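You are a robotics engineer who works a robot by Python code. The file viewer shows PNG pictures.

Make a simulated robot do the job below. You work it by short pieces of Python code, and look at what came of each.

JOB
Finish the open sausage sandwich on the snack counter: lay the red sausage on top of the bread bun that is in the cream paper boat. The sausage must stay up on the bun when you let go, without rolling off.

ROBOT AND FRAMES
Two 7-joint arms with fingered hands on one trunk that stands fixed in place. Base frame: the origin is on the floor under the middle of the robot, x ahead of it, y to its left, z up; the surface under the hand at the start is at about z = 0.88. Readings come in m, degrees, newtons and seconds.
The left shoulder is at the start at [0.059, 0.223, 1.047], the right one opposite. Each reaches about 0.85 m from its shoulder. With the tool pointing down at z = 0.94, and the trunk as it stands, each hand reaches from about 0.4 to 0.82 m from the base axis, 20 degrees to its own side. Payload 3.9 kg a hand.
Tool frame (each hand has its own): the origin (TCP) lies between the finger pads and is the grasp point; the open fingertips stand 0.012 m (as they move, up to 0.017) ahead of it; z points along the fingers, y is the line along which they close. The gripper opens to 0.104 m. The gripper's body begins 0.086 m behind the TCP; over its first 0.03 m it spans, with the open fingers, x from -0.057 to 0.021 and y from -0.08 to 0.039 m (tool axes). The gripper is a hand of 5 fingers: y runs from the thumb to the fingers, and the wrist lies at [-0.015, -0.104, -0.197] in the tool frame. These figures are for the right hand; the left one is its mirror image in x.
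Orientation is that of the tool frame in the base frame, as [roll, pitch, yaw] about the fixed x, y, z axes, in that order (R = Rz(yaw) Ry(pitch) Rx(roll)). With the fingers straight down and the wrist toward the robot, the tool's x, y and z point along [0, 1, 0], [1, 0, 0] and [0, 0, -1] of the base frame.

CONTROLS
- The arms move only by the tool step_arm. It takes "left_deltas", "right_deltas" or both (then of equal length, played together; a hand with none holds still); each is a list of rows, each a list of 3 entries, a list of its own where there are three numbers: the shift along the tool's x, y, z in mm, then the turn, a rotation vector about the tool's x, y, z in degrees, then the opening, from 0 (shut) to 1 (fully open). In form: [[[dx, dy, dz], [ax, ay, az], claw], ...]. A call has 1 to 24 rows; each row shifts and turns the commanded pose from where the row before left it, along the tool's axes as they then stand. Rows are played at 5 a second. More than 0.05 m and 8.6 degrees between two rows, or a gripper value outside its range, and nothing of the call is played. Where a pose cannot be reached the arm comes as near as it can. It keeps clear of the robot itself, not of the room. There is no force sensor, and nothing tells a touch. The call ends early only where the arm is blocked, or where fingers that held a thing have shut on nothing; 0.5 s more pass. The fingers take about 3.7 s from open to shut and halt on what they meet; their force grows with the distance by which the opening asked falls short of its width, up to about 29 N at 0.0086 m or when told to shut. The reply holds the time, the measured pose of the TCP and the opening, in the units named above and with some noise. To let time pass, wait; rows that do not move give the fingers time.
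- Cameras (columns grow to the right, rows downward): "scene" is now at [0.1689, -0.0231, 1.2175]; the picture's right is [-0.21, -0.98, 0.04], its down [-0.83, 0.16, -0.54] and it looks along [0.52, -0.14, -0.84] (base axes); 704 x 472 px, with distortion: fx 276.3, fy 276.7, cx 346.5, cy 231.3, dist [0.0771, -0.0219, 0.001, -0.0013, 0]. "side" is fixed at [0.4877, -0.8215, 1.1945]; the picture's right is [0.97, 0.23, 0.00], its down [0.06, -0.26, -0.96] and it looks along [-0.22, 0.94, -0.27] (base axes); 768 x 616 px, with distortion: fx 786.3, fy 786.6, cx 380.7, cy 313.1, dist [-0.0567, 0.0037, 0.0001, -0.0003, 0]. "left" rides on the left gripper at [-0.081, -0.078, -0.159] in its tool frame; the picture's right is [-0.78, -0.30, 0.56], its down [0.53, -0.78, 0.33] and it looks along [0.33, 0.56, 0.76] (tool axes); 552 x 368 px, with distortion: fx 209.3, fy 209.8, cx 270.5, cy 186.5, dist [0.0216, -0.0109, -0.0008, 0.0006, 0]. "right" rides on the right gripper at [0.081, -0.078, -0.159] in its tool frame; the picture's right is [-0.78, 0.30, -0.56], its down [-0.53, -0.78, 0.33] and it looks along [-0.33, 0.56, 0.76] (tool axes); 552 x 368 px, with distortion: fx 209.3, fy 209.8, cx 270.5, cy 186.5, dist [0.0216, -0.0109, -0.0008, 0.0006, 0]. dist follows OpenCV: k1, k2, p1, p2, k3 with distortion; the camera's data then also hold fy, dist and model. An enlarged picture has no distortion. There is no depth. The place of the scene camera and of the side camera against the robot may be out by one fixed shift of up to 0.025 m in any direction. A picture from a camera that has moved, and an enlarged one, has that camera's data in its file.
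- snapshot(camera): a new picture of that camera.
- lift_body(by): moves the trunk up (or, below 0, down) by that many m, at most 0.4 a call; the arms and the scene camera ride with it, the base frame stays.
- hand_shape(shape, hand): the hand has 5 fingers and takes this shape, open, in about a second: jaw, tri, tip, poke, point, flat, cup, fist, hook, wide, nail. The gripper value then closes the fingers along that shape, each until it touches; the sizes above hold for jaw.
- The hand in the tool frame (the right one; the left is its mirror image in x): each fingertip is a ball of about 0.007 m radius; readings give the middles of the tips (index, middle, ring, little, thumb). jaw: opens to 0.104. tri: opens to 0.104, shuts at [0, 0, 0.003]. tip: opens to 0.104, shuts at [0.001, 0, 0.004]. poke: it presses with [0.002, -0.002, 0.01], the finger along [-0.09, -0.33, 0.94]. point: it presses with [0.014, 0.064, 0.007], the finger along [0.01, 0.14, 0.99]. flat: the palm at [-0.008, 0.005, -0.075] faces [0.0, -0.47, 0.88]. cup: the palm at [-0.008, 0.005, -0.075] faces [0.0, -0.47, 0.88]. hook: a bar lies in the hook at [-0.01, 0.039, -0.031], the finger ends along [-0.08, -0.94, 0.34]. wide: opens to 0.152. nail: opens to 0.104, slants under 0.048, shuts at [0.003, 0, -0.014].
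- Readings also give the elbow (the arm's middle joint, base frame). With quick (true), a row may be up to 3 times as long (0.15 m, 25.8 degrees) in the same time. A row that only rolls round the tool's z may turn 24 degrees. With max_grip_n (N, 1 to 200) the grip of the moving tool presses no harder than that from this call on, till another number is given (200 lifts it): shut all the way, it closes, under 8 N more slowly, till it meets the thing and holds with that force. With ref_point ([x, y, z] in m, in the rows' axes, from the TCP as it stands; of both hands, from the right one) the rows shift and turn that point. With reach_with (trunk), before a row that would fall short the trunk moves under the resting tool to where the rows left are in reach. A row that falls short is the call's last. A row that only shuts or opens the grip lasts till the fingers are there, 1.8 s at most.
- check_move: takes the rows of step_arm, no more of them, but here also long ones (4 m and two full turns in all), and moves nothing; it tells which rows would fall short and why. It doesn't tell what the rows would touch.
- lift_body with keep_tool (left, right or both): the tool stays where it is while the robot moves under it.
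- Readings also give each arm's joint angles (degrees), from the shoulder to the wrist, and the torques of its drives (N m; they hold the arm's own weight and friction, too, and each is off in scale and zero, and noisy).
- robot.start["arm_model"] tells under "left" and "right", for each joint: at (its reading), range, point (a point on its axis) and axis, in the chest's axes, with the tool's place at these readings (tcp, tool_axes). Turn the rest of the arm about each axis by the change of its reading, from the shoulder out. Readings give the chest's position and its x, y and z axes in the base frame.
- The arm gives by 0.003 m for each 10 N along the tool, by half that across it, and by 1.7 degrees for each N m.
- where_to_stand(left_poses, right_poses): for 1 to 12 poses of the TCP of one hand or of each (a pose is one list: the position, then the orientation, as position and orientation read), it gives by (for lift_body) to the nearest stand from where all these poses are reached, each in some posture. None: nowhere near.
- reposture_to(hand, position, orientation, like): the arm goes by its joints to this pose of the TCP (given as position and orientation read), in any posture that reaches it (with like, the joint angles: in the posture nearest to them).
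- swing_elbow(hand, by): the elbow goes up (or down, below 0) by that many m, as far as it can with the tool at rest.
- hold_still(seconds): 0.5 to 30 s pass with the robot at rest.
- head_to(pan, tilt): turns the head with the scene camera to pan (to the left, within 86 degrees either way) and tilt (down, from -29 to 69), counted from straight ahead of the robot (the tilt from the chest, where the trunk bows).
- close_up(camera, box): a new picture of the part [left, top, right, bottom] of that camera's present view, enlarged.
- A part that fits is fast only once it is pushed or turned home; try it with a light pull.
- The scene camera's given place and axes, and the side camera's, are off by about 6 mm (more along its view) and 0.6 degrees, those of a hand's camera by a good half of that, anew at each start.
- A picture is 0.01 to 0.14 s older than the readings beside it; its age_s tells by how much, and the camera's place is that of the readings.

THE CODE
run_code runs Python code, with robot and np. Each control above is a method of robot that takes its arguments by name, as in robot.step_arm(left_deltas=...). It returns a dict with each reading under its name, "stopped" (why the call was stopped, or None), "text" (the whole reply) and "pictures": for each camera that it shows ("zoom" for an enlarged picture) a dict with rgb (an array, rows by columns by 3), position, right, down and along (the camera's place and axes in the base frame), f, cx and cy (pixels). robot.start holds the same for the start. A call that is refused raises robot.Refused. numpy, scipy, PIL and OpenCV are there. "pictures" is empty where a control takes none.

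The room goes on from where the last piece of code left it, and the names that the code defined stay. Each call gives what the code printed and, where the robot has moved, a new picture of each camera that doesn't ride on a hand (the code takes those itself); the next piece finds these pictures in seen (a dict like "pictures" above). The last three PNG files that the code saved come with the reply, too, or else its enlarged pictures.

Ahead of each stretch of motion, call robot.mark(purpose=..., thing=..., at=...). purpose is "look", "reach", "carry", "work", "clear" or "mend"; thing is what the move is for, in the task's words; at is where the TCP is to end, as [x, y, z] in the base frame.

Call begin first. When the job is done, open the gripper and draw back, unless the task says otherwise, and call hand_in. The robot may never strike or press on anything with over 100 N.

Request:
begin()

```text
The code runs in /workdir/runs/start0.
time: 0.0
left_position: [0.4863, 0.0589, 1.0735]
left_orientation: [-179.9, -0.2, 90.0]
left_width: 0.1036
left_shape: jaw
left_fingertips: [[-0.0058, 0.0569, 0.0028], [0.011, 0.0587, 0.0036], [0.028, 0.0598, -0.0004], [0.043, 0.0569, -0.0195], [0.0007, -0.0585, 0.002]]
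left_joint angles: [115.4, 24.8, -65.7, 104.1, 73.8, -108.4, 72.6]
left_joint torques: [22.09, -1.35, 7.86, -1.44, -0.71, 0.15, 0.1]
left_elbow: [0.3507, 0.3441, 1.1349]
right_position: [0.4003, -0.3164, 1.1107]
right_orientation: [-179.9, 0.0, 90.0]
right_width: 0.1038
right_shape: jaw
right_fingertips: [[0.0061, 0.0579, 0.0035], [-0.0109, 0.0594, 0.0039], [-0.0278, 0.0592, 0.0001], [-0.0431, 0.0574, -0.0191], [-0.0004, -0.0596, 0.002]]
right_joint angles: [14.2, 119.4, 32.2, 115.9, -69.2, 76.1, -140.5]
right_joint torques: [5.83, 9.31, 4.81, -3.94, -0.54, -0.62, 0.13]
right_elbow: [0.0642, -0.5046, 1.2199]
trunk travel left (down, up): [-0.172, 0.22]
chest position: [0.0207, -0.0013, 1.0526]
chest axes: [[0.985, -0.0002, -0.1725], [0.0004, 1.0, 0.0012], [0.1725, -0.0012, 0.985]]
head pan, tilt: [-12.5, 47.7]
at 0 s; pictures: scene, side
```

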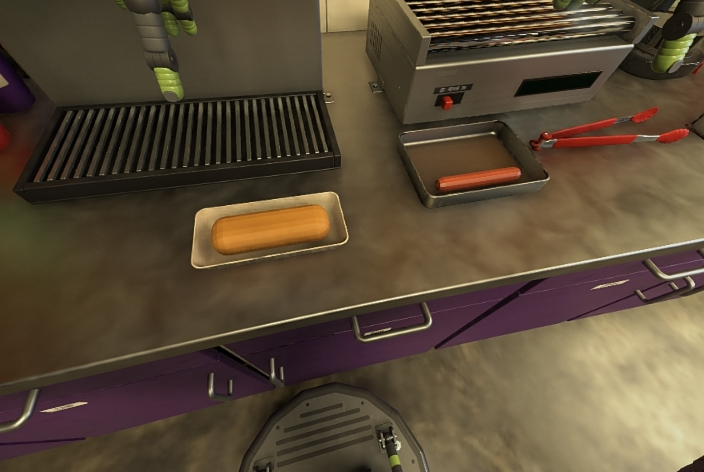

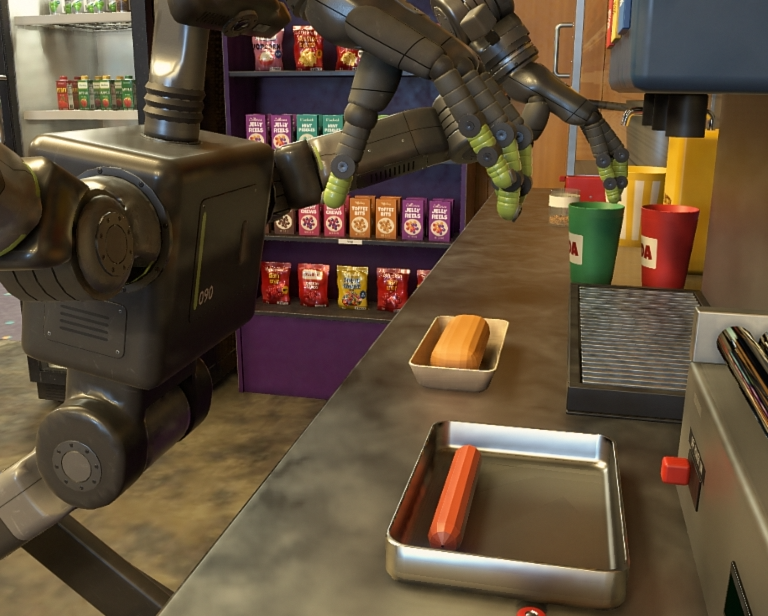

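```python
import pprint
from PIL import Image
s=robot.start
print({k:(v if k not in('pictures','text') else None) for k,v in s.items()})
for k,p in s['pictures'].items():
    print(k,{a:b for a,b in p.items() if a!='rgb'})
Z={}
def zoom(name,cam,box):
    r=robot.close_up(camera=cam,box=box)
    p=r['pictures']['zoom']; Z[name]=p
    Image.fromarray(p['rgb']).save(name+'.png')
    print(name,p['rgb'].shape,{a:b for a,b in p.items() if a!='rgb'})
zoom('s_bun','scene',[180,170,360,290])
zoom('s_saus','scene',[390,105,570,225])
zoom('d_all','side',[360,290,660,616])
```

```text
{'stopped': None, 'text': None, 'time': 0.0, 'left_position': [0.4863, 0.0589, 1.0735], 'left_orientation': [-179.9, -0.2, 90.0], 'left_width': 0.1036, 'left_shape': 'jaw', 'left_fingertips': [[-0.0058, 0.0569, 0.0028], [0.011, 0.0587, 0.0036], [0.028, 0.0598, -0.0004], [0.043, 0.0569, -0.0195], [0.0007, -0.0585, 0.002]], 'left_joint angles': [115.4, 24.8, -65.7, 104.1, 73.8, -108.4, 72.6], 'left_joint torques': [22.09, -1.35, 7.86, -1.44, -0.71, 0.15, 0.1], 'left_elbow': [0.3507, 0.3441, 1.1349], 'right_position': [0.4003, -0.3164, 1.1107], 'right_orientation': [-179.9, 0.0, 90.0], 'right_width': 0.1038, 'right_shape': 'jaw', 'right_fingertips': [[0.0061, 0.0579, 0.0035], [-0.0109, 0.0594, 0.0039], [-0.0278, 0.0592, 0.0001], [-0.0431, 0.0574, -0.0191], [-0.0004, -0.0596, 0.002]], 'right_joint angles': [14.2, 119.4, 32.2, 115.9, -69.2, 76.1, -140.5], 'right_joint torques': [5.83, 9.31, 4.81, -3.94, -0.54, -0.62, 0.13], 'right_elbow': [0.0642, -0.5046, 1.2199], 'trunk travel left (down, up)': [-0.172, 0.22], 'chest position': [0.0207, -0.0013, 1.0526], 'chest axes': [[0.985, -0.0002, -0.1725], [0.0004, 1.0, 0.0012], [0.1725, -0.0012, 0.985]], 'head pan, tilt': [-12.5, 47.7], 'pictures': None, 'arm_model':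 {'left': {'at': [115.35, 24.77, -65.72, 104.1, 73.85, -108.45, 72.56], 'range': [[-66.0, 170.0], [-23.0, 147.0], [-147.0, 147.0], [2.0, 144.0], [-164.0, 164.0], [-115.0, 115.0], [-172.0, 172.0]], 'point': [[0.0387, 0.1548, 0.0003], [0.0387, 0.2243, 0.0002], [0.1193, 0.2655, 0.0385], [0.3107, 0.3451, 0.1384], [0.3239, 0.2617, 0.1898], [0.3164, 0.0757, 0.2772], [0.3566, 0.0757, 0.2396]], 'axis': [[-0.0002, -1.0, 0.0012], [-0.4292, 0.0011, 0.9032], [-0.8202, -0.4193, -0.3893], [0.5468, -0.3743, -0.749], [0.0365, 0.9043, -0.4253], [-0.6513, -0.3012, -0.6964], [-0.7305, 0.0007, 0.6829]], 'slides': [False, False, False, False, False, False, False], 'tcp': [0.4533, 0.0605, 0.1009], 'tool_axes': [[-0.0006, 1.0, -0.0016], [0.985, 0.0008, 0.1724], [0.1724, -0.0015, -0.985]]}, 'right': {'at': [14.18, 119.44, 32.25, 115.94, -69.25, 76.13, -140.54], 'range': [[-66.0, 170.0], [-23.0, 147.0], [-147.0, 147.0], [2.0, 144.0], [-164.0, 164.0], [-115.0, 115.0], [-172.0, 172.0]], 'point': [[0.0386, -0.1523, 0.0006], [0.0386, -0.2218, 0.0007], [0.0267, -0.3073, 0.0476], [0.013, -0.5017, 0.1703], [0.0835, -0.4553, 0.2217], [0.2249, -0.3284, 0.3005], [0.265, -0.3285, 0.2629]], 'axis': [[-0.0002, -1.0, 0.0012], [-0.9692, -0.0001, -0.2461], [-0.1211, -0.8703, 0.4774], [-0.6983, 0.4165, 0.5821], [0.6874, 0.6171, 0.3831], [-0.4341, 0.7719, -0.4644], [0.7301, -0.0006, -0.6833]], 'slides': [False, False, False, False, False, False, False], 'tcp': [0.3617, -0.3136, 0.1241], 'tool_axes': [[0.0002, 1.0, -0.0006], [0.9851, -0.0001, 0.1719], [0.1719, -0.0006, -0.9851]]}}}
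scene {'position': array([ 0.1689, -0.0231,  1.2175]), 'right': array([-0.2133, -0.9763,  0.0361]), 'down': array([-0.8278,  0.161 , -0.5374]), 'along': array([ 0.5189, -0.1446, -0.8425]), 'f': 276.3, 'cx': 346.5, 'cy': 231.3, 'fy': 276.7, 'dist': array([ 0.0771, -0.0219,  0.001 , -0.0013,  0.    ]), 'model': 'radial', 'age_s': 0.047}
right {'position': array([ 0.3207, -0.2352,  1.2698]), 'right': array([ 0.2966, -0.7766,  0.5558]), 'down': array([-0.7782, -0.5338, -0.3308]), 'along': array([ 0.5536, -0.3344, -0.7627]), 'f': 209.3, 'cx': 270.5, 'cy': 186.5, 'fy': 209.8, 'dist': array([ 0.0216, -0.0109, -0.0008,  0.0006,  0.    ]), 'model': 'radial', 'age_s': 0.035}
left {'position': array([ 0.4075, -0.024 ,  1.2328]), 'right': array([-0.2948, -0.7759, -0.5577]), 'down': array([-0.7776,  0.5341, -0.3321]), 'along': array([ 0.5555,  0.3357, -0.7608]), 'f': 209.3, 'cx': 270.5, 'cy': 186.5, 'fy': 209.8, 'dist': array([ 0.0216, -0.0109, -0.0008,  0.0006,  0.    ]), 'model': 'radial', 'age_s': 0.042}
side {'position': array([ 0.4877, -0.8215,  1.1945]), 'right': array([0.9739, 0.2271, 0.    ]), 'down': array([ 0.0612, -0.2624, -0.963 ]), 'along': array([-0.2187,  0.9378, -0.2694]), 'f': 786.3, 'cx': 380.7, 'cy': 313.1, 'fy': 786.6, 'dist': array([-0.0567,  0.0037,  0.0001, -0.0003,  0.    ]), 'model': 'radial', 'age_s': 0.075}
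s_bun (474, 704, 3) {'position': array([ 0.1689, -0.0231,  1.2175]), 'right': array([-0.2133, -0.9763,  0.0361]), 'down': array([-0.8278,  0.161 , -0.5374]), 'along': array([ 0.5189, -0.1446, -0.8425]), 'f': 1096.2, 'cx': 646.9, 'cy': 242.0, 'age_s': 0.047}
s_saus (474, 704, 3) {'position': array([ 0.1689, -0.0231,  1.2175]), 'right': array([-0.2133, -0.9763,  0.0361]), 'down': array([-0.8278,  0.161 , -0.5374]), 'along': array([ 0.5189, -0.1446, -0.8425]), 'f': 1107.8, 'cx': -166.7, 'cy': 498.4, 'age_s': 0.047}
d_all (614, 768, 3) {'position': array([ 0.4877, -0.8215,  1.1945]), 'right': array([0.9739, 0.2271, 0.    ]), 'down': array([ 0.0612, -0.2624, -0.963 ]), 'along': array([-0.2187,  0.9378, -0.2694]), 'f': 1460.0, 'cx': 139.7, 'cy': 43.0, 'age_s': 0.075}
at 0 s; pictures: s_bun.png, s_saus.png, d_all.png
```

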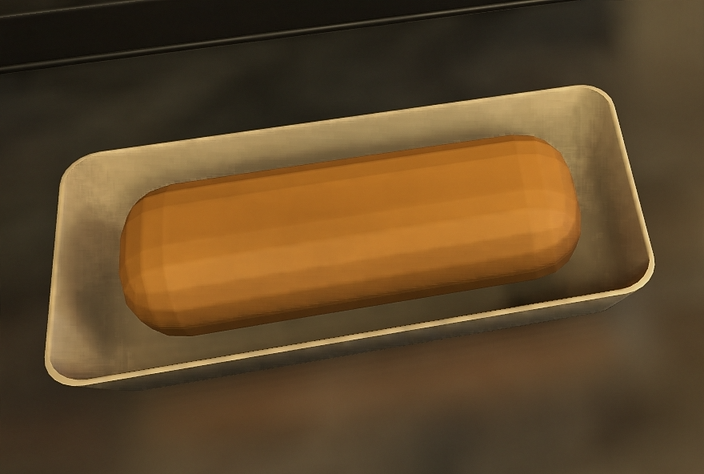

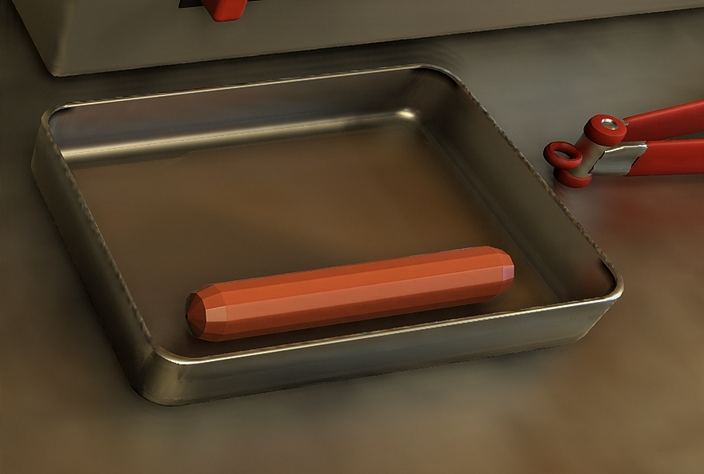

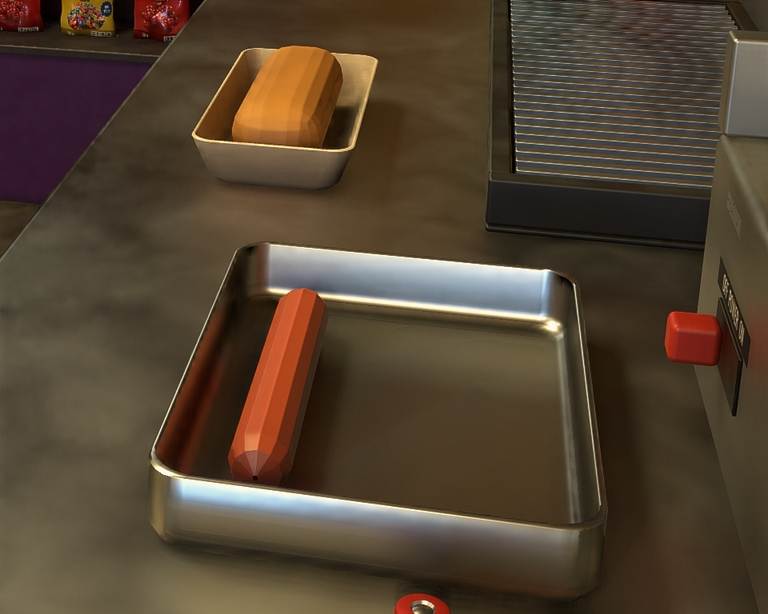

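```python
zoom('d_bun','side',[395,295,525,400])
for c in ['right','left']:
    r=robot.snapshot(camera=c); p=r['pictures'][c]; Z[c+'0']=p
    Image.fromarray(p['rgb']).resize((1104,736),Image.LANCZOS).save(c+'0.png')
```

```text
d_bun (614, 768, 3) {'position': array([ 0.4877, -0.8215,  1.1945]), 'right': array([0.9739, 0.2271, 0.    ]), 'down': array([ 0.0612, -0.2624, -0.963 ]), 'along': array([-0.2187,  0.9378, -0.2694]), 'f': 4592.8, 'cx': -80.5, 'cy': 105.7, 'age_s': 0.075}
at 0 s; pictures: d_bun.png, right0.png, left0.png
```

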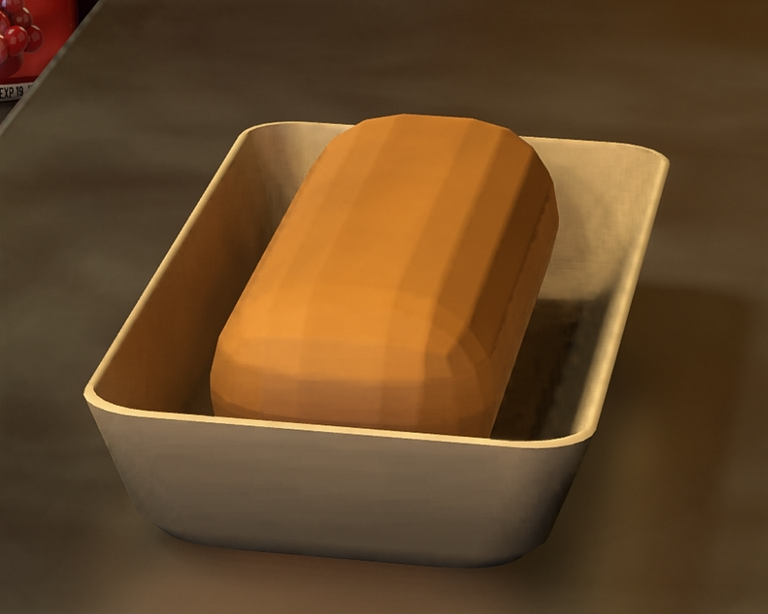

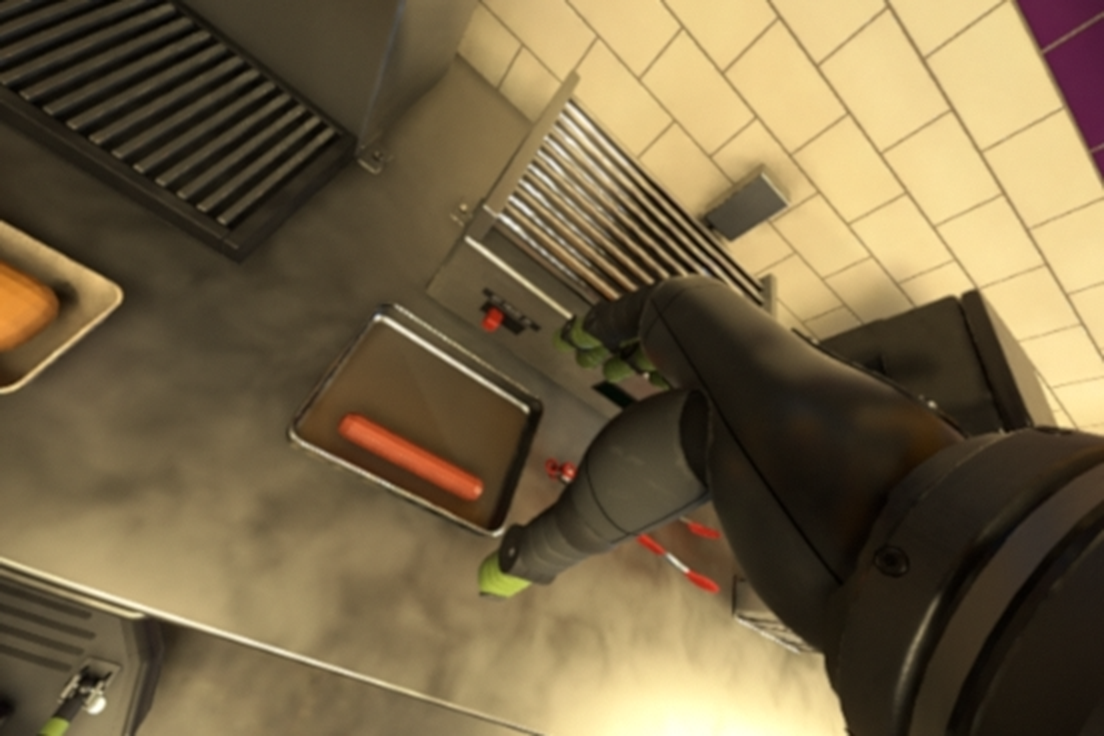

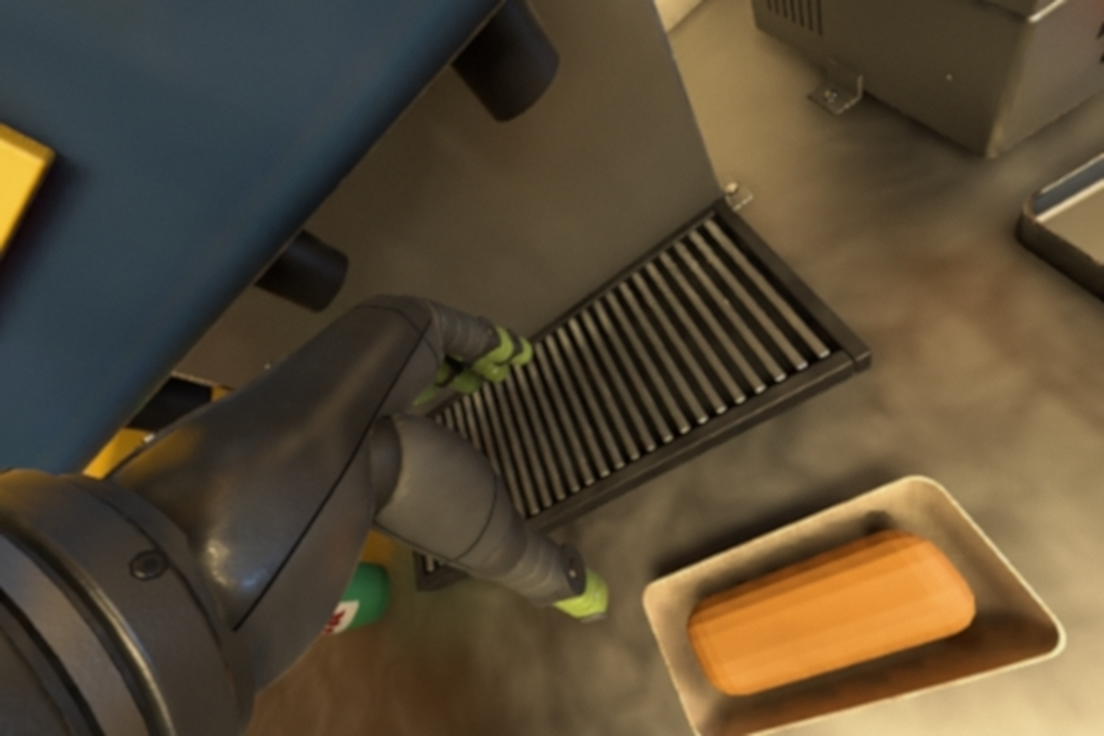

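```python
zoom('r_saus','right',[130,140,300,280])
zoom('l_bun','left',[310,220,545,368])
zoom('d_saus','side',[380,410,640,616])
```

```text
r_saus (372, 552, 3) {'position': array([ 0.3207, -0.2352,  1.2698]), 'right': array([ 0.2966, -0.7766,  0.5558]), 'down': array([-0.7782, -0.5338, -0.3308]), 'along': array([ 0.5536, -0.3344, -0.7627]), 'f': 559.3, 'cx': 423.0, 'cy': 123.7, 'age_s': 0.035}
l_bun (372, 552, 3) {'position': array([ 0.4075, -0.024 ,  1.2328]), 'right': array([-0.2948, -0.7759, -0.5577]), 'down': array([-0.7776,  0.5341, -0.3321]), 'along': array([ 0.5555,  0.3357, -0.7608]), 'f': 482.6, 'cx': -90.1, 'cy': -64.8, 'age_s': 0.042}
d_saus (614, 768, 3) {'position': array([ 0.4877, -0.8215,  1.1945]), 'right': array([0.9739, 0.2271, 0.    ]), 'down': array([ 0.0612, -0.2624, -0.963 ]), 'along': array([-0.2187,  0.9378, -0.2694]), 'f': 2288.0, 'cx': 1.9, 'cy': -281.1, 'age_s': 0.075}
at 0 s; pictures: r_saus.png, l_bun.png, d_saus.png
```

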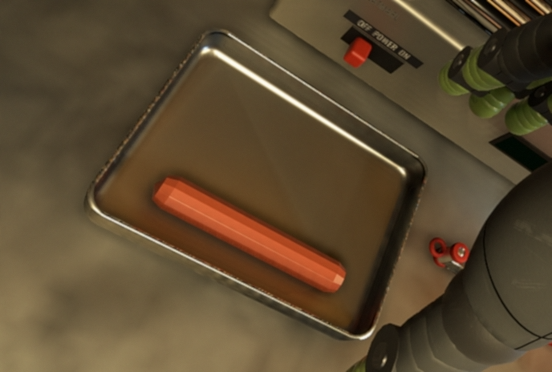

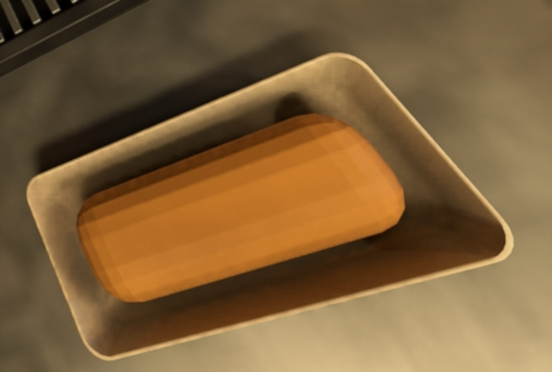

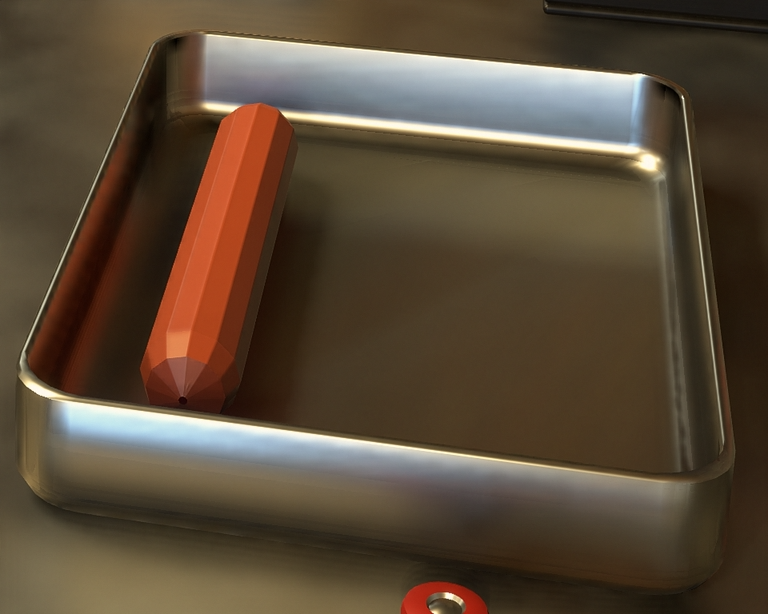

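```python
import cv2
from scipy.spatial.transform import Rotation as Rot
from scipy.optimize import least_squares
np.set_printoptions(precision=4,suppress=True)
def ray(p,u,v):
    if 'dist' in p and p['dist'] is not None:
        K=np.array([[p['f'],0,p['cx']],[0,p.get('fy',p['f']),p['cy']],[0,0,1]])
        x,y=cv2.undistortPoints(np.array([[[u,v]]],float),K,np.array(p['dist']))[0,0]
    else: x,y=(u-p['cx'])/p['f'],(v-p['cy'])/p['f']
    d=x*np.array(p['right'])+y*np.array(p['down'])+np.array(p['along'])
    return np.array(p['position']),d/np.linalg.norm(d)
def proj(p,X):
    d=np.atleast_2d(X)-p['position']
    c=np.stack([d@p['right'],d@p['down'],d@p['along']],1)
    if 'dist' in p:
        K=np.array([[p['f'],0,p['cx']],[0,p.get('fy',p['f']),p['cy']],[0,0,1]])
        return cv2.projectPoints(c,np.zeros(3),np.zeros(3),K,np.array(p['dist']))[0][:,0]
    return c[:,:2]/c[:,2:]*p['f']+[p['cx'],p['cy']]
def tri(obs):
    A=np.zeros((3,3));b=np.zeros(3);R=[]
    for n,u,v in obs:
        o,d=ray(Z[n],u,v);M=np.eye(3)-np.outer(d,d);A+=M;b+=M@o;R.append((o,M))
    X=np.linalg.solve(A,b)
    return X,[round(np.linalg.norm(M@(X-o))*1000,1) for o,M in R]
def onz(n,u,v,z):
    o,d=ray(Z[n],u,v);return o+d*(z-o[2])/d[2]
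Z['scene0']=robot.start['pictures']['scene'];Z['side0']=robot.start['pictures']['side']
F={
'boat+x+y':[('s_bun',70,162),('d_bun',663,153),('l_bun',30,181)],
'boat+x-y':[('s_bun',603,90),('d_bun',585,440),('l_bun',345,54),('right0',60.5,147)],
'boat-x-y':[('s_bun',650,282),('d_bun',90,403),('l_bun',511,252)],
'boat-x+y':[('s_bun',52,378),('d_bun',250,127),('l_bun',97,357)],
'tray+x+y':[('s_saus',50,110),('d_saus',678,82),('r_saus',213,31)],
'tray+x-y':[('s_saus',443,69),('d_saus',718,468),('r_saus',425,166)],
'tray-x-y':[('s_saus',618,295),('d_saus',30,385),('r_saus',364,337)],
'tray-x+y':[('s_saus',168,357),('d_saus',168,36),('r_saus',90,203)],
'saus-y':[('s_saus',514,268),('d_saus',183,400),('r_saus',344,281)],
'saus+y':[('s_saus',189,318),('r_saus',155,190)],
'switch':[('scene0',448,102),('d_all',690,335),('r_saus',357,51)],
}
for k,o in F.items(): print(k,*tri(o))
```

```text
boat+x+y [0.4279 0.1031 0.9221] [np.float64(9.1), np.float64(6.7), np.float64(7.8)]
boat+x-y [ 0.4291 -0.0778  0.9203] [np.float64(10.3), np.float64(8.5), np.float64(1.2), np.float64(8.5)]
boat-x-y [ 0.343  -0.0732  0.9231] [np.float64(6.5), np.float64(4.1), np.float64(5.6)]
boat-x+y [0.3435 0.1032 0.9239] [np.float64(6.3), np.float64(4.7), np.float64(7.1)]
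tray+x+y [ 0.5357 -0.2117  0.9197] [np.float64(9.5), np.float64(7.2), np.float64(6.7)]
tray+x-y [ 0.5351 -0.3968  0.9195] [np.float64(10.6), np.float64(5.3), np.float64(7.4)]
tray-x-y [ 0.3961 -0.3963  0.919 ] [np.float64(10.4), np.float64(4.6), np.float64(10.0)]
tray-x+y [ 0.3962 -0.2116  0.9204] [np.float64(9.6), np.float64(6.1), np.float64(9.7)]
saus-y [ 0.426  -0.3747  0.9069] [np.float64(9.7), np.float64(4.1), np.float64(9.4)]
saus+y [ 0.4377 -0.2449  0.8766] [np.float64(0.5), np.float64(0.5)]
switch [ 0.573  -0.3025  0.9419] [np.float64(9.8), np.float64(5.2), np.float64(6.7)]
at 0 s; pictures: none, as the robot has not moved
```

```python
def pose(r,h='right'):
    return np.array(r[h+'_position']),Rot.from_euler('xyz',r[h+'_orientation'],degrees=True).as_matrix()
def tips(r,h='right'):
    p,R=pose(r,h);return p+np.array(r[h+'_fingertips'])@R.T
def draw(name,pts,rad=None,out=None,sc=1):
    p=Z[name];im=np.ascontiguousarray(p['rgb']).copy()
    if sc!=1: im=cv2.resize(im,None,fx=sc,fy=sc,interpolation=cv2.INTER_CUBIC)
    for X in pts:
        u,v=(proj(p,X)[0]+0.5)*sc-0.5
        rr=2 if rad is None else rad*p['f']*sc/((X-p['position'])@p['along'])
        cv2.circle(im,(int(u*16),int(v*16)),int(rr*16),(0,255,255),1,cv2.LINE_AA,4)
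    Image.fromarray(im).save((out or name)+'.png')
T=np.vstack([tips(s,'right'),tips(s,'left')])
zoom('d_tips','side',[300,110,650,250])
zoom('s_tips','scene',[120,0,260,110])
zoom('r_tips','right',[220,140,360,320])
for n in['d_tips','s_tips','r_tips']:
    draw(n,T,0.007);print(n,proj(Z[n],T))
```

```text
d_tips (614, 768, 3) {'position': array([ 0.4877, -0.8215,  1.1945]), 'right': array([0.9739, 0.2271, 0.    ]), 'down': array([ 0.0612, -0.2624, -0.963 ]), 'along': array([-0.2187,  0.9378, -0.2694]), 'f': 1709.3, 'cx': 176.0, 'cy': 598.9, 'age_s': 0.075}
s_tips (474, 704, 3) {'position': array([ 0.1689, -0.0231,  1.2175]), 'right': array([-0.2133, -0.9763,  0.0361]), 'down': array([-0.8278,  0.161 , -0.5374]), 'along': array([ 0.5189, -0.1446, -0.8425]), 'f': 1237.8, 'cx': 1020.5, 'cy': 992.1, 'age_s': 0.047}
r_tips (372, 552, 3) {'position': array([ 0.3207, -0.2352,  1.2698]), 'right': array([ 0.2966, -0.7766,  0.5558]), 'down': array([-0.7782, -0.5338, -0.3308]), 'along': array([ 0.5536, -0.3344, -0.7627]), 'f': 435.8, 'cx': 235.7, 'cy': 96.3, 'age_s': 0.035}
d_tips [[469.128  425.1607]
 [470.414  436.588 ]
 [466.369  433.5915]
 [459.1009 372.1513]
 [ 83.6723 408.4035]
 [689.2645 382.0181]
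 [691.0472 378.8128]
 [692.1023 366.2277]
 [687.718  324.9965]
 [453.715  370.6301]]
s_tips [[1954.1076    7.6789]
 [2012.3664    3.7355]
 [2087.1656  -19.0438]
 [2218.139  -125.6953]
 [2385.7485  265.1076]
 [ 377.1885  110.5998]
 [ 307.3686  114.6333]
 [ 226.1965   97.6831]
 [ 111.7935   10.4037]
 [ 307.8111  373.4768]]
r_tips [[ 252.4767   70.9866]
 [ 277.1827   86.8258]
 [ 304.8902  101.623 ]
 [ 350.9403  108.0697]
 [ 181.1265  316.0384]
 [-419.4028 -540.5324]
 [-466.8757 -580.5778]
 [-529.085  -643.2625]
 [-646.028  -787.354 ]
 [-961.5783 -586.0087]]
at 0 s; pictures: d_tips.png, s_tips.png, r_tips.png
```

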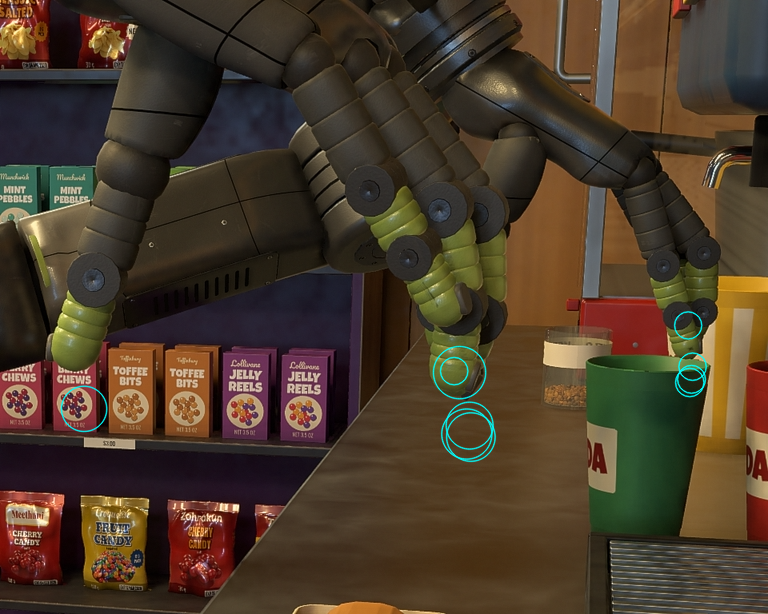

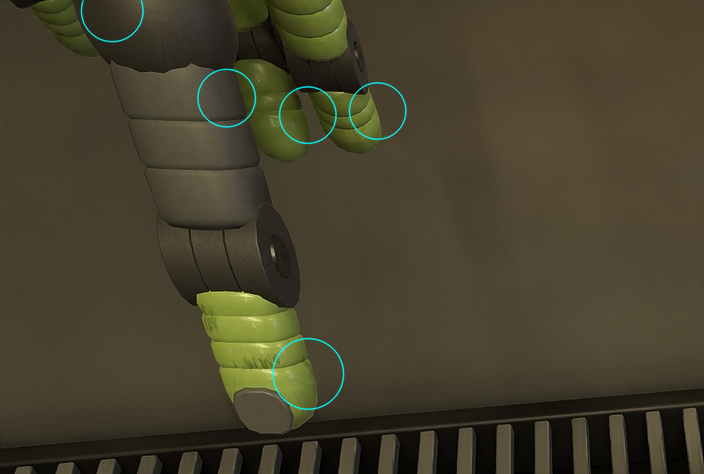

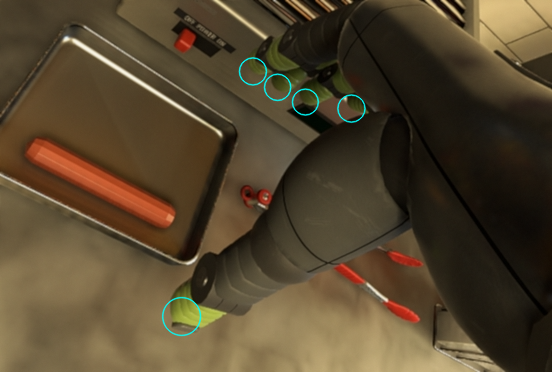

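```python
def camof(n):
    if n in CAM: return CAM[n]
    return {'s':'scene','d':'side','r':'right','l':'left'}[n[0]]
CAM={'scene0':'scene','side0':'side','right0':'right','left0':'left'}
cams=['scene','side','right','left']
def corr(p,c):
    q=dict(p);M=np.stack([p['right'],p['down'],p['along']],1)
    q['position']=np.array(p['position'])+M@c[:3]
    M2=M@Rot.from_rotvec(c[3:]).as_matrix()
    q['right'],q['down'],q['along']=M2.T
    return q
K=[('d_tips',T[4],76,345,4),('d_tips',T[3],447,305,6),('d_tips',T[2],455,370,5),
   ('s_tips',T[9],275,393,6),('s_tips',T[5],351,122,5),('s_tips',T[6],281,131,5),
   ('r_tips',T[4],188,313,4),('r_tips',T[0],256,70,3),('r_tips',T[1],283,87,3),('r_tips',T[2],311,101,3),
   ('left0',T[9],293,298,2),('left0',T[5],259,176,2)]
def BA(F,K):
    keys=list(F);X0=np.array([tri(F[k])[0] for k in keys])
    def res(x):
        C=dict(zip(cams,x[:24].reshape(4,6)));X=x[24:].reshape(-1,3);r=[]
        for c in cams:
            r+=list(C[c][:3]/(0.014 if c in('scene','side') else 0.003))+list(C[c][3:]/np.radians(0.45 if c in('scene','side') else 0.3))
        for k,Xk in zip(keys,X):
            for n,u,v in F[k]:
                q=corr(Z[n],C[camof(n)]);dep=(Xk-q['position'])@q['along']
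                r+=list((proj(q,Xk)[0]-[u,v])*dep/q['f']/0.0015)
        for n,Xk,u,v,sg in K:
            r+=list((proj(corr(Z[n],C[camof(n)]),Xk)[0]-[u,v])/sg)
        for pre in('boat','tray'):
            zz=np.array([Xk[2] for k,Xk in zip(keys,X) if k.startswith(pre)]);r+=list((zz-zz.mean())/0.0005)
        return np.array(r)
    o=least_squares(res,np.r_[np.zeros(24),X0.ravel()],loss='soft_l1',x_scale=0.01)
    print('cost',o.cost,len(o.fun))
    return dict(zip(cams,o.x[:24].reshape(4,6))),dict(zip(keys,o.x[24:].reshape(-1,3)))
C,X=BA(F,K)
for c in cams: print(c,C[c][:3]*1000,np.degrees(C[c][3:]),corr(Z[c+'0'],C[c])['position']-Z[c+'0']['position'])
for k in X: print(k,X[k])
```

```text
cost 14.645737239179077 122
scene [ 4.8831 -6.1266  3.8697] [ 0.1585  0.1449 -0.3739] [ 0.006  -0.0063  0.0002]
side [ 4.1385 17.9499  0.9849] [-0.0503 -0.0396 -0.4105] [ 0.0049 -0.0028 -0.0176]
right [-2.1241 -0.7547 -0.4119] [-0.4436 -0.1381  0.0675] [-0.0003  0.0022 -0.0006]
left [ 1.3122 -1.5053  1.8724] [-0.0686 -0.1006 -0.0941] [ 0.0018 -0.0012 -0.0017]
boat+x+y [0.4342 0.1018 0.9107]
boat+x-y [ 0.4335 -0.0805  0.9108]
boat-x-y [ 0.349  -0.0799  0.9108]
boat-x+y [0.3488 0.1022 0.9108]
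tray+x+y [ 0.5418 -0.2162  0.9107]
tray+x-y [ 0.5416 -0.4049  0.9108]
tray-x-y [ 0.402  -0.4051  0.9105]
tray-x+y [ 0.4016 -0.2167  0.9106]
saus-y [ 0.4319 -0.3834  0.8979]
saus+y [ 0.4302 -0.2416  0.8955]
switch [ 0.5791 -0.3085  0.9337]
at 0 s; pictures: none, as the robot has not moved
```

```python
def Q(n): return corr(Z[n],C[camof(n)])
def hsv(n): return cv2.cvtColor(np.ascontiguousarray(Z[n]['rgb']),cv2.COLOR_RGB2HSV)
def blob(m,seed):
    m=cv2.morphologyEx(m.astype(np.uint8),cv2.MORPH_OPEN,np.ones((3,3)))
    n,l=cv2.connectedComponents(m);m=(l==l[seed[1],seed[0]]).astype(np.uint8)
    c=max(cv2.findContours(m,cv2.RETR_EXTERNAL,cv2.CHAIN_APPROX_NONE)[0],key=len)
    return cv2.convexHull(c)[:,0].astype(float)
H={}
ims=[]
for n,seed in[('s_saus',(350,280)),('r_saus',(250,225)),('d_saus',(230,240))]:
    h=hsv(n);m=((h[...,0]<=10)|(h[...,0]>170))&(h[...,1]>110)&(h[...,2]>60)
    H[n]=blob(m,seed)
    im=Z[n]['rgb'].copy();cv2.polylines(im,[H[n].astype(np.int32)],True,(0,255,255),1);Image.fromarray(im).save(n+'_m.png')
```

```text
at 0 s; pictures: s_saus_m.png, r_saus_m.png, d_saus_m.png
```

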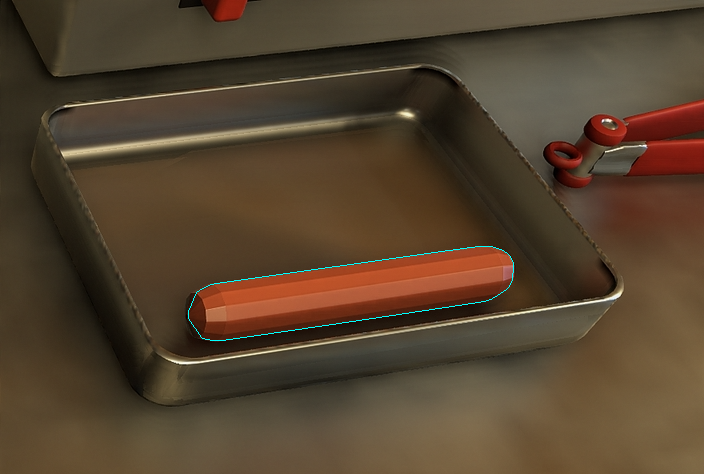

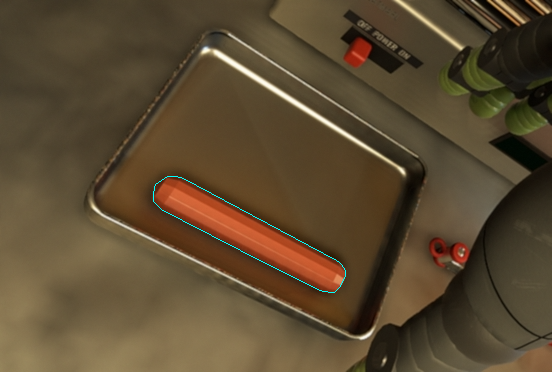

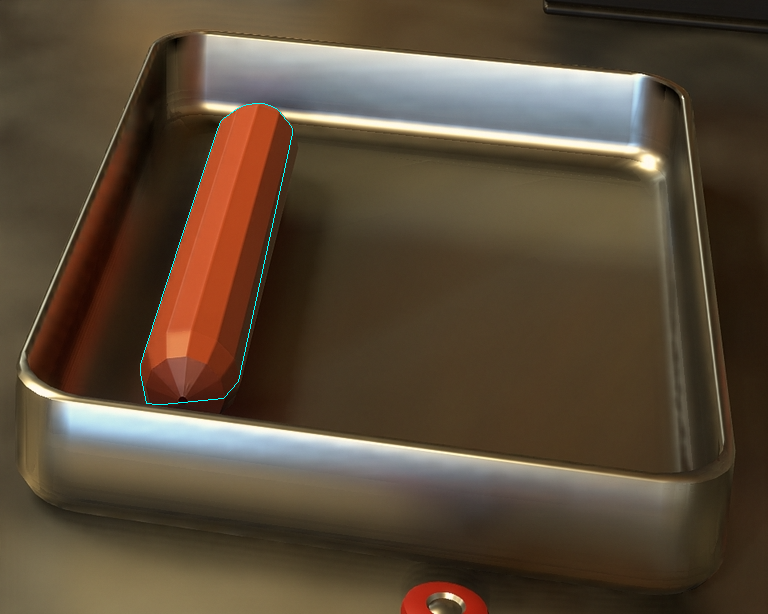

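```python
def segdist(o,d,A,B):
    t=np.linspace(0,1,400)[:,None];P=A+(B-A)*t-o
    return np.min(np.linalg.norm(P-np.outer(P@d,d),axis=1))
def dens(h,step=8):
    out=[]
    for a,b in zip(h,np.roll(h,-1,0)):
        k=max(1,int(np.linalg.norm(b-a)/step));out+=[a+(b-a)*i/k for i in range(k)]
    return np.array(out)
R_=[]
for n in['s_saus','r_saus','d_saus']:
    for u,v in dens(H[n]):
        if n=='d_saus' and (v>375 or (u>235 and v>128)): continue
        R_.append(ray(Q(n),u,v))
for u,v in[(298,145),(272,270)]: R_.append(ray(Q('d_saus'),u,v))
o=least_squares(lambda x:[(segdist(o,d,x[:3],x[3:6])-x[6])*1000 for o,d in R_],[.43,-.252,.896,.432,-.372,.896,.011],loss='soft_l1',x_scale=.01)
print(o.x,np.std(o.fun));SA=o.x
# bun outlines (by hand)
B={'s_bun':[(120,258),(123,230),(133,205),(150,191),(178,183),(260,171),(350,158),(440,146),(510,136),(535,137),(555,147),(571,172),(580,205),(580,235),(572,258),(555,273),(530,281),(440,295),(350,310),(260,325),(195,336),(165,334),(142,322),(127,300)],
'd_bun':[(211,378),(217,342),(270,243),(322,153),(340,134),(365,120),(405,114),(465,117),(505,128),(533,149),(553,180),(559,222),(525,325),(495,415)],
'l_bun':[(77,218),(82,204),(95,195),(200,153),(295,116),(315,113),(345,122),(375,148),(403,190),(405,212),(396,226),(370,237),(260,268),(145,301),(125,302),(108,294),(92,272),(80,243)]}
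def bunpts(x):
    cx,cy,cz,yaw,a,b,c,e,rl=x
    th=np.linspace(0,2*np.pi,48,endpoint=False)
    sx=np.sign(np.cos(th))*np.abs(np.cos(th))**(2/e);sz=np.sign(np.sin(th))*np.abs(np.sin(th))**(2/e)
    P=[]
    for ph in np.linspace(0,np.pi/2,10):
        k=np.cos(ph)**(2/e) if ph<1.57 else 0
        for sg in(-1,1):
            P.append(np.stack([a*k*sx,np.full(48,sg*(b-rl+rl*np.sin(ph)**(2/e))),c*k*sz],1))
    return np.vstack(P)@Rot.from_euler('z',yaw).as_matrix().T+[cx,cy,cz]
def bres(x,B=B):
    P=bunpts(x);r=[]
    for n in B:
        q=Q(n);h=cv2.convexHull(proj(q,P).astype(np.float32));dep=(x[:3]-q['position'])@q['along']
        r+=[cv2.pointPolygonTest(h,(float(u),float(v)),True)*dep/q['f']*1000 for u,v in B[n]]
    return np.array(r)
o=least_squares(bres,[.391,.011,.905,0.001,.026,.07,.02,2.8,.02],x_scale=[.01,.01,.01,.1,.01,.01,.01,1,.01],diff_step=1e-3)
print(o.x,np.std(o.fun),'top',o.x[2]+o.x[6]);BU=o.x
zoom('d_bun2','side',[425,308,495,372])
zoom('s_bun2','scene',[205,190,335,270])
zoom('d_saus2','side',[415,490,485,560])
```

```text
[ 0.4314 -0.2531  0.8966  0.4316 -0.3694  0.8975  0.0114] 0.3534695920659692
[ 0.3903  0.0107  0.9048 -0.      0.026   0.0754  0.0198  2.3348  0.0187] 0.32205641709758254 top 0.924558336862118
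d_bun2 (614, 768, 3) {'position': array([ 0.4877, -0.8215,  1.1945]), 'right': array([0.9739, 0.2271, 0.    ]), 'down': array([ 0.0612, -0.2624, -0.963 ]), 'along': array([-0.2187,  0.9378, -0.2694]), 'f': 7537.9, 'cx': -377.5, 'cy': 49.2, 'age_s': 0.075}
s_bun2 (474, 704, 3) {'position': array([ 0.1689, -0.0231,  1.2175]), 'right': array([-0.2133, -0.9763,  0.0361]), 'down': array([-0.8278,  0.161 , -0.5374]), 'along': array([ 0.5189, -0.1446, -0.8425]), 'f': 1528.9, 'cx': 767.3, 'cy': 243.9, 'age_s': 0.047}
d_saus2 (614, 768, 3) {'position': array([ 0.4877, -0.8215,  1.1945]), 'right': array([0.9739, 0.2271, 0.    ]), 'down': array([ 0.0612, -0.2624, -0.963 ]), 'along': array([-0.2187,  0.9378, -0.2694]), 'f': 6796.6, 'cx': -218.8, 'cy': -1533.2, 'age_s': 0.075}
at 0 s; pictures: d_bun2.png, s_bun2.png, d_saus2.png
```

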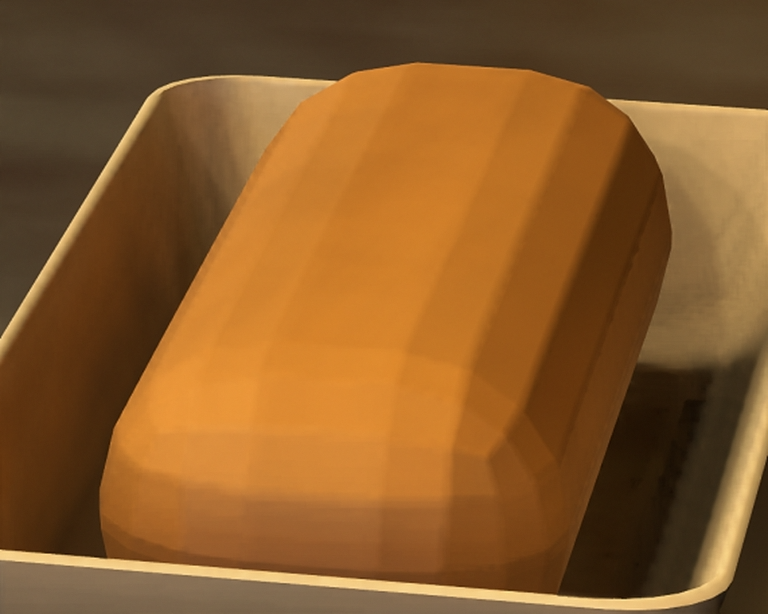

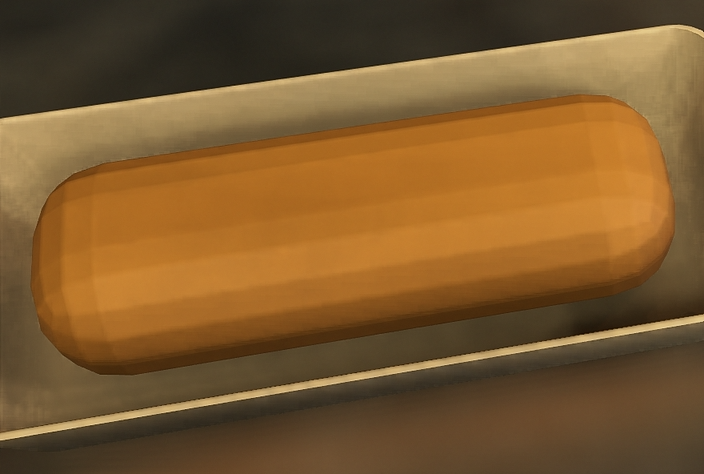

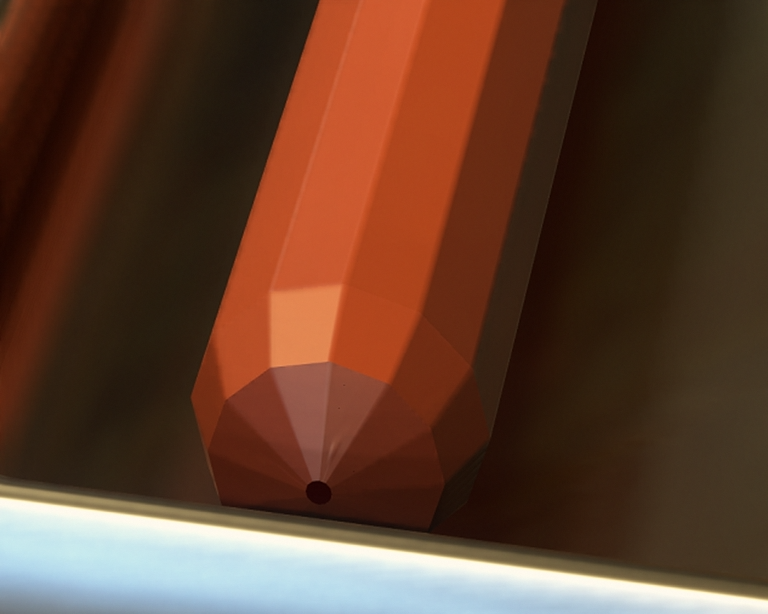

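```python
def onzq(n,u,v,z):
    o,d=ray(Q(n),u,v);return o+d*(z-o[2])/d[2]
def ony(n,u,v,y):
    o,d=ray(Q(n),u,v);return o+d*(y-o[1])/d[1]
for uv in[(418,63),(528,70),(283,342),(405,345)]: print(onzq('d_bun2',*uv,0.924))
print('tray near rim',[onzq('d_saus',*uv,0.9107) for uv in[(90,195),(30,340),(140,70)]],onzq('s_saus',400,330,0.9107),onzq('r_saus',220,273,.9107))
R0=np.array([[0,1,0],[1,0,0],[0,0,-1.]]).T
def rows_for(p,R,way):
    rows=[]
    for P,Rn,g in way:
        rows.append([list(map(float,R.T@(np.array(P)-p)*1000)),list(map(float,np.degrees(Rot.from_matrix(R.T@Rn).as_rotvec()))),float(g)])
        p,R=np.array(P),Rn
    return rows
p,R=pose(s)
way=[([.433,-.310,.95],R0,.35),([.433,-.310,.903],R0,.35),([.433,-.310,.97],R0,.2),([.41,-.15,.98],R0,.2),([.39,.012,.965],R0,.2),([.39,.012,.942],R0,.2),([.39,.012,1.0],R0,.4),([.40,-.2,1.05],R0,.4)]
print(robot.check_move(right_deltas=rows_for(p,R,way))['text'])
```

```text
[0.384  0.0718 0.924 ]
[0.3976 0.0721 0.924 ]
[ 0.3844 -0.0439  0.924 ]
[ 0.3975 -0.0416  0.924 ]
tray near rim [array([ 0.3977, -0.3195,  0.9107]), array([ 0.398 , -0.3889,  0.9107]), array([ 0.3969, -0.2434,  0.9107])] [ 0.3995 -0.3086  0.9107] [ 0.3987 -0.2996  0.9107]
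right hand would fall short: row 5, 6, 7, 8 (row 5: joint 2 at its end (1 is at the shoulder); short by 0.084 m and 0.0 degrees; another posture of the arm reaches the last pose; with reach_with the robot looks for a place from which the rows are in reach)
right fingertips at the last pose, as now bent (base frame): [[0.456, -0.192, 1.049], [0.457, -0.209, 1.048], [0.457, -0.226, 1.052], [0.455, -0.241, 1.071], [0.339, -0.198, 1.05]]
at 0 s; pictures: scene, side
```

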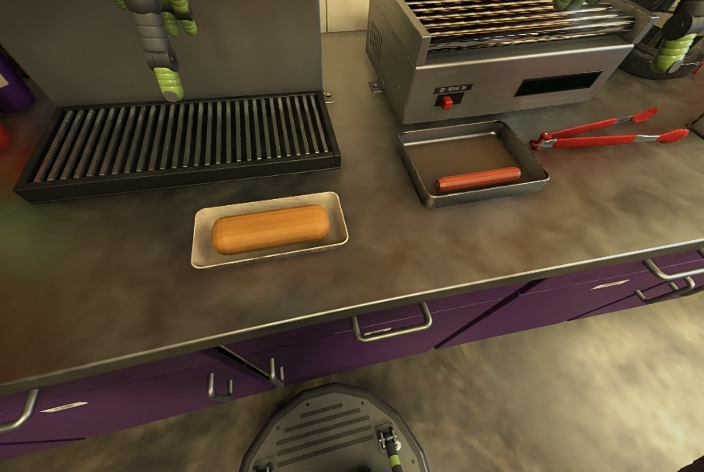

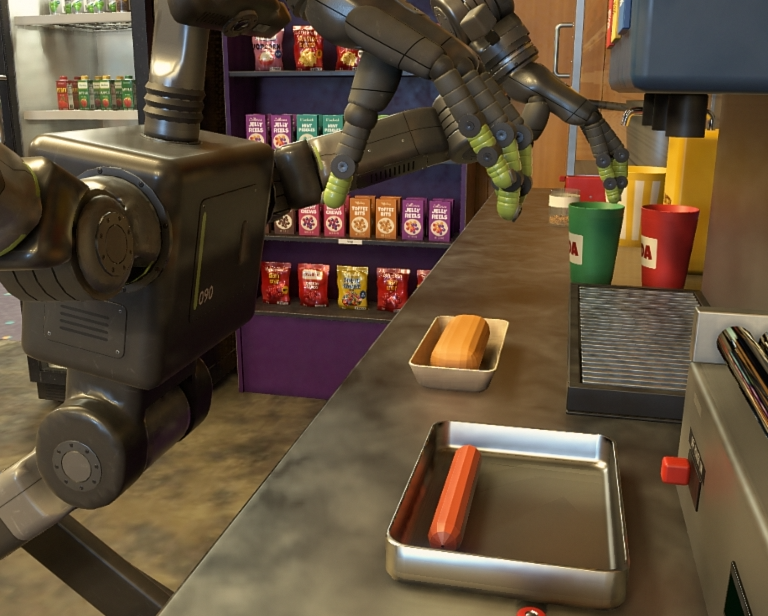

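```python
AM=robot.start['arm_model']
def chest(r): return np.array(r['chest position']),np.array(r['chest axes']).T
def fk(q,h='right',ch=None,full=False):
    m=AM[h];cp,cR=ch or chest(s);Rr=np.eye(3);t=np.zeros(3);pts=[]
    for i in range(7):
        a=np.array(m['axis'][i]);a=a/np.linalg.norm(a);pt=np.array(m['point'][i])
        pts.append(cp+cR@(Rr@pt+t))
        Ri=Rot.from_rotvec(a*np.radians(q[i]-m['at'][i])).as_matrix()
        t=t+Rr@(pt-Ri@pt);Rr=Rr@Ri
    P=cp+cR@(Rr@np.array(m['tcp'])+t);Rt=cR@Rr@np.array(m['tool_axes']).T
    return (P,Rt,np.array(pts)) if full else (P,Rt)
print(fk(s['right_joint angles'],full=True))
print(fk(s['left_joint angles'],'left',full=True))
def ik(P,Rt,q0,h='right',ch=None,w=1e-3):
    lo,hi=np.array(AM[h]['range']).T
    def f(q):
        p,R=fk(q,h,ch);return np.r_[(p-P)*1000,np.degrees(Rot.from_matrix(R@Rt.T).as_rotvec())*3,w*(q-q0)]
    o=least_squares(f,np.clip(q0,lo+.1,hi-.1),bounds=(lo,hi));return o.x,np.linalg.norm(o.fun[:6])
rng=np.random.default_rng(0)
lo,hi=np.array(AM['right']['range']).T
for P in([.433,-.31,.903],[.391,.012,.942]):
    S=[]
    for i in range(50):
        q,e=ik(np.array(P),R0,rng.uniform(lo,hi))
        if e<.5 and q[5]>0:S.append(q)
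    print(P)
    for q in sorted(S,key=lambda q:q[0]): print(np.round(q),fk(q,full=True)[2][3])
print(robot.where_to_stand(right_poses=[[.433,-.31,.903,180,0,90],[.391,.012,.942,180,0,90],[.391,.012,.99,180,0,90]])['text'])
```

```text
(array([ 0.3983, -0.3152,  1.112 ]), array([[ 0.0015,  1.    , -0.0009],
       [ 1.    , -0.0015,  0.003 ],
       [ 0.003 , -0.0009, -1.    ]]), array([[ 0.0588, -0.1536,  1.0463],
       [ 0.0588, -0.2231,  1.0464],
       [ 0.0551, -0.3087,  1.0945],
       [ 0.0626, -0.5033,  1.2173],
       [ 0.141 , -0.4571,  1.2559],
       [ 0.2941, -0.3305,  1.3094],
       [ 0.3271, -0.3305,  1.2654]]))
(array([0.4849, 0.059 , 1.0745]), array([[-0.0013,  1.    ,  0.002 ],
       [ 1.    ,  0.0012, -0.0019],
       [-0.0018,  0.002 , -1.    ]]), array([[0.0589, 0.1535, 1.0464],
       [0.0589, 0.223 , 1.0464],
       [0.1449, 0.2642, 1.0703],
       [0.3506, 0.3437, 1.136 ],
       [0.3724, 0.2603, 1.1843],
       [0.38  , 0.0742, 1.2715],
       [0.4132, 0.0742, 1.2276]]))
[0.433, -0.31, 0.903]
[ -40.   99.   59.  132. -109.   69. -125.] [ 0.1192 -0.5435  1.0843]
[ -23.  102.   40.  132. -108.   65. -124.] [ 0.1157 -0.5406  1.1072]
[  -0.  147.   -7.  132. -108.   17. -101.] [ 0.1265 -0.4036  1.3121]
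[  68.   78.  -43.  132. -113.   82. -130.] [ 0.1334 -0.5414  1.0171]
[ 120.   82. -100.  132. -110.   73. -126.] [ 0.1223 -0.5445  1.0665]
[ 137.   81. -118.  132. -109.   70. -125.] [ 0.1197 -0.5438  1.0809]
[156. -23. 139. 132. 105.  48.  73.] [ 0.2423 -0.1072  1.2926]
[163. -14. 147. 132. 104.  37.  68.] [ 0.2185 -0.1533  1.3245]
[163. -14. 147. 132. 104.  37.  68.] [ 0.2185 -0.1533  1.3245]
[163. -14. 147. 132. 104.  37.  68.] [ 0.2185 -0.1533  1.3245]
[0.391, 0.012, 0.942]
[ 128.   16.  -95.  124. -101.   89.  -71.] [ 0.3425 -0.2956  1.1945]
[ 136.   15. -102.  124.  -98.   81.  -70.] [ 0.3222 -0.2898  1.2305]
[ 136.   15. -103.  124.  -98.   80.  -70.] [ 0.3196 -0.2888  1.2344]
[ 170.   -2. -131.  124.  -78.   40.  -72.] [ 0.182  -0.1948  1.3493]
[ 170.   -2. -131.  124.  -78.   40.  -72.] [ 0.182  -0.1948  1.3493]
by: 0.0
at 0 s; pictures: scene, side
```

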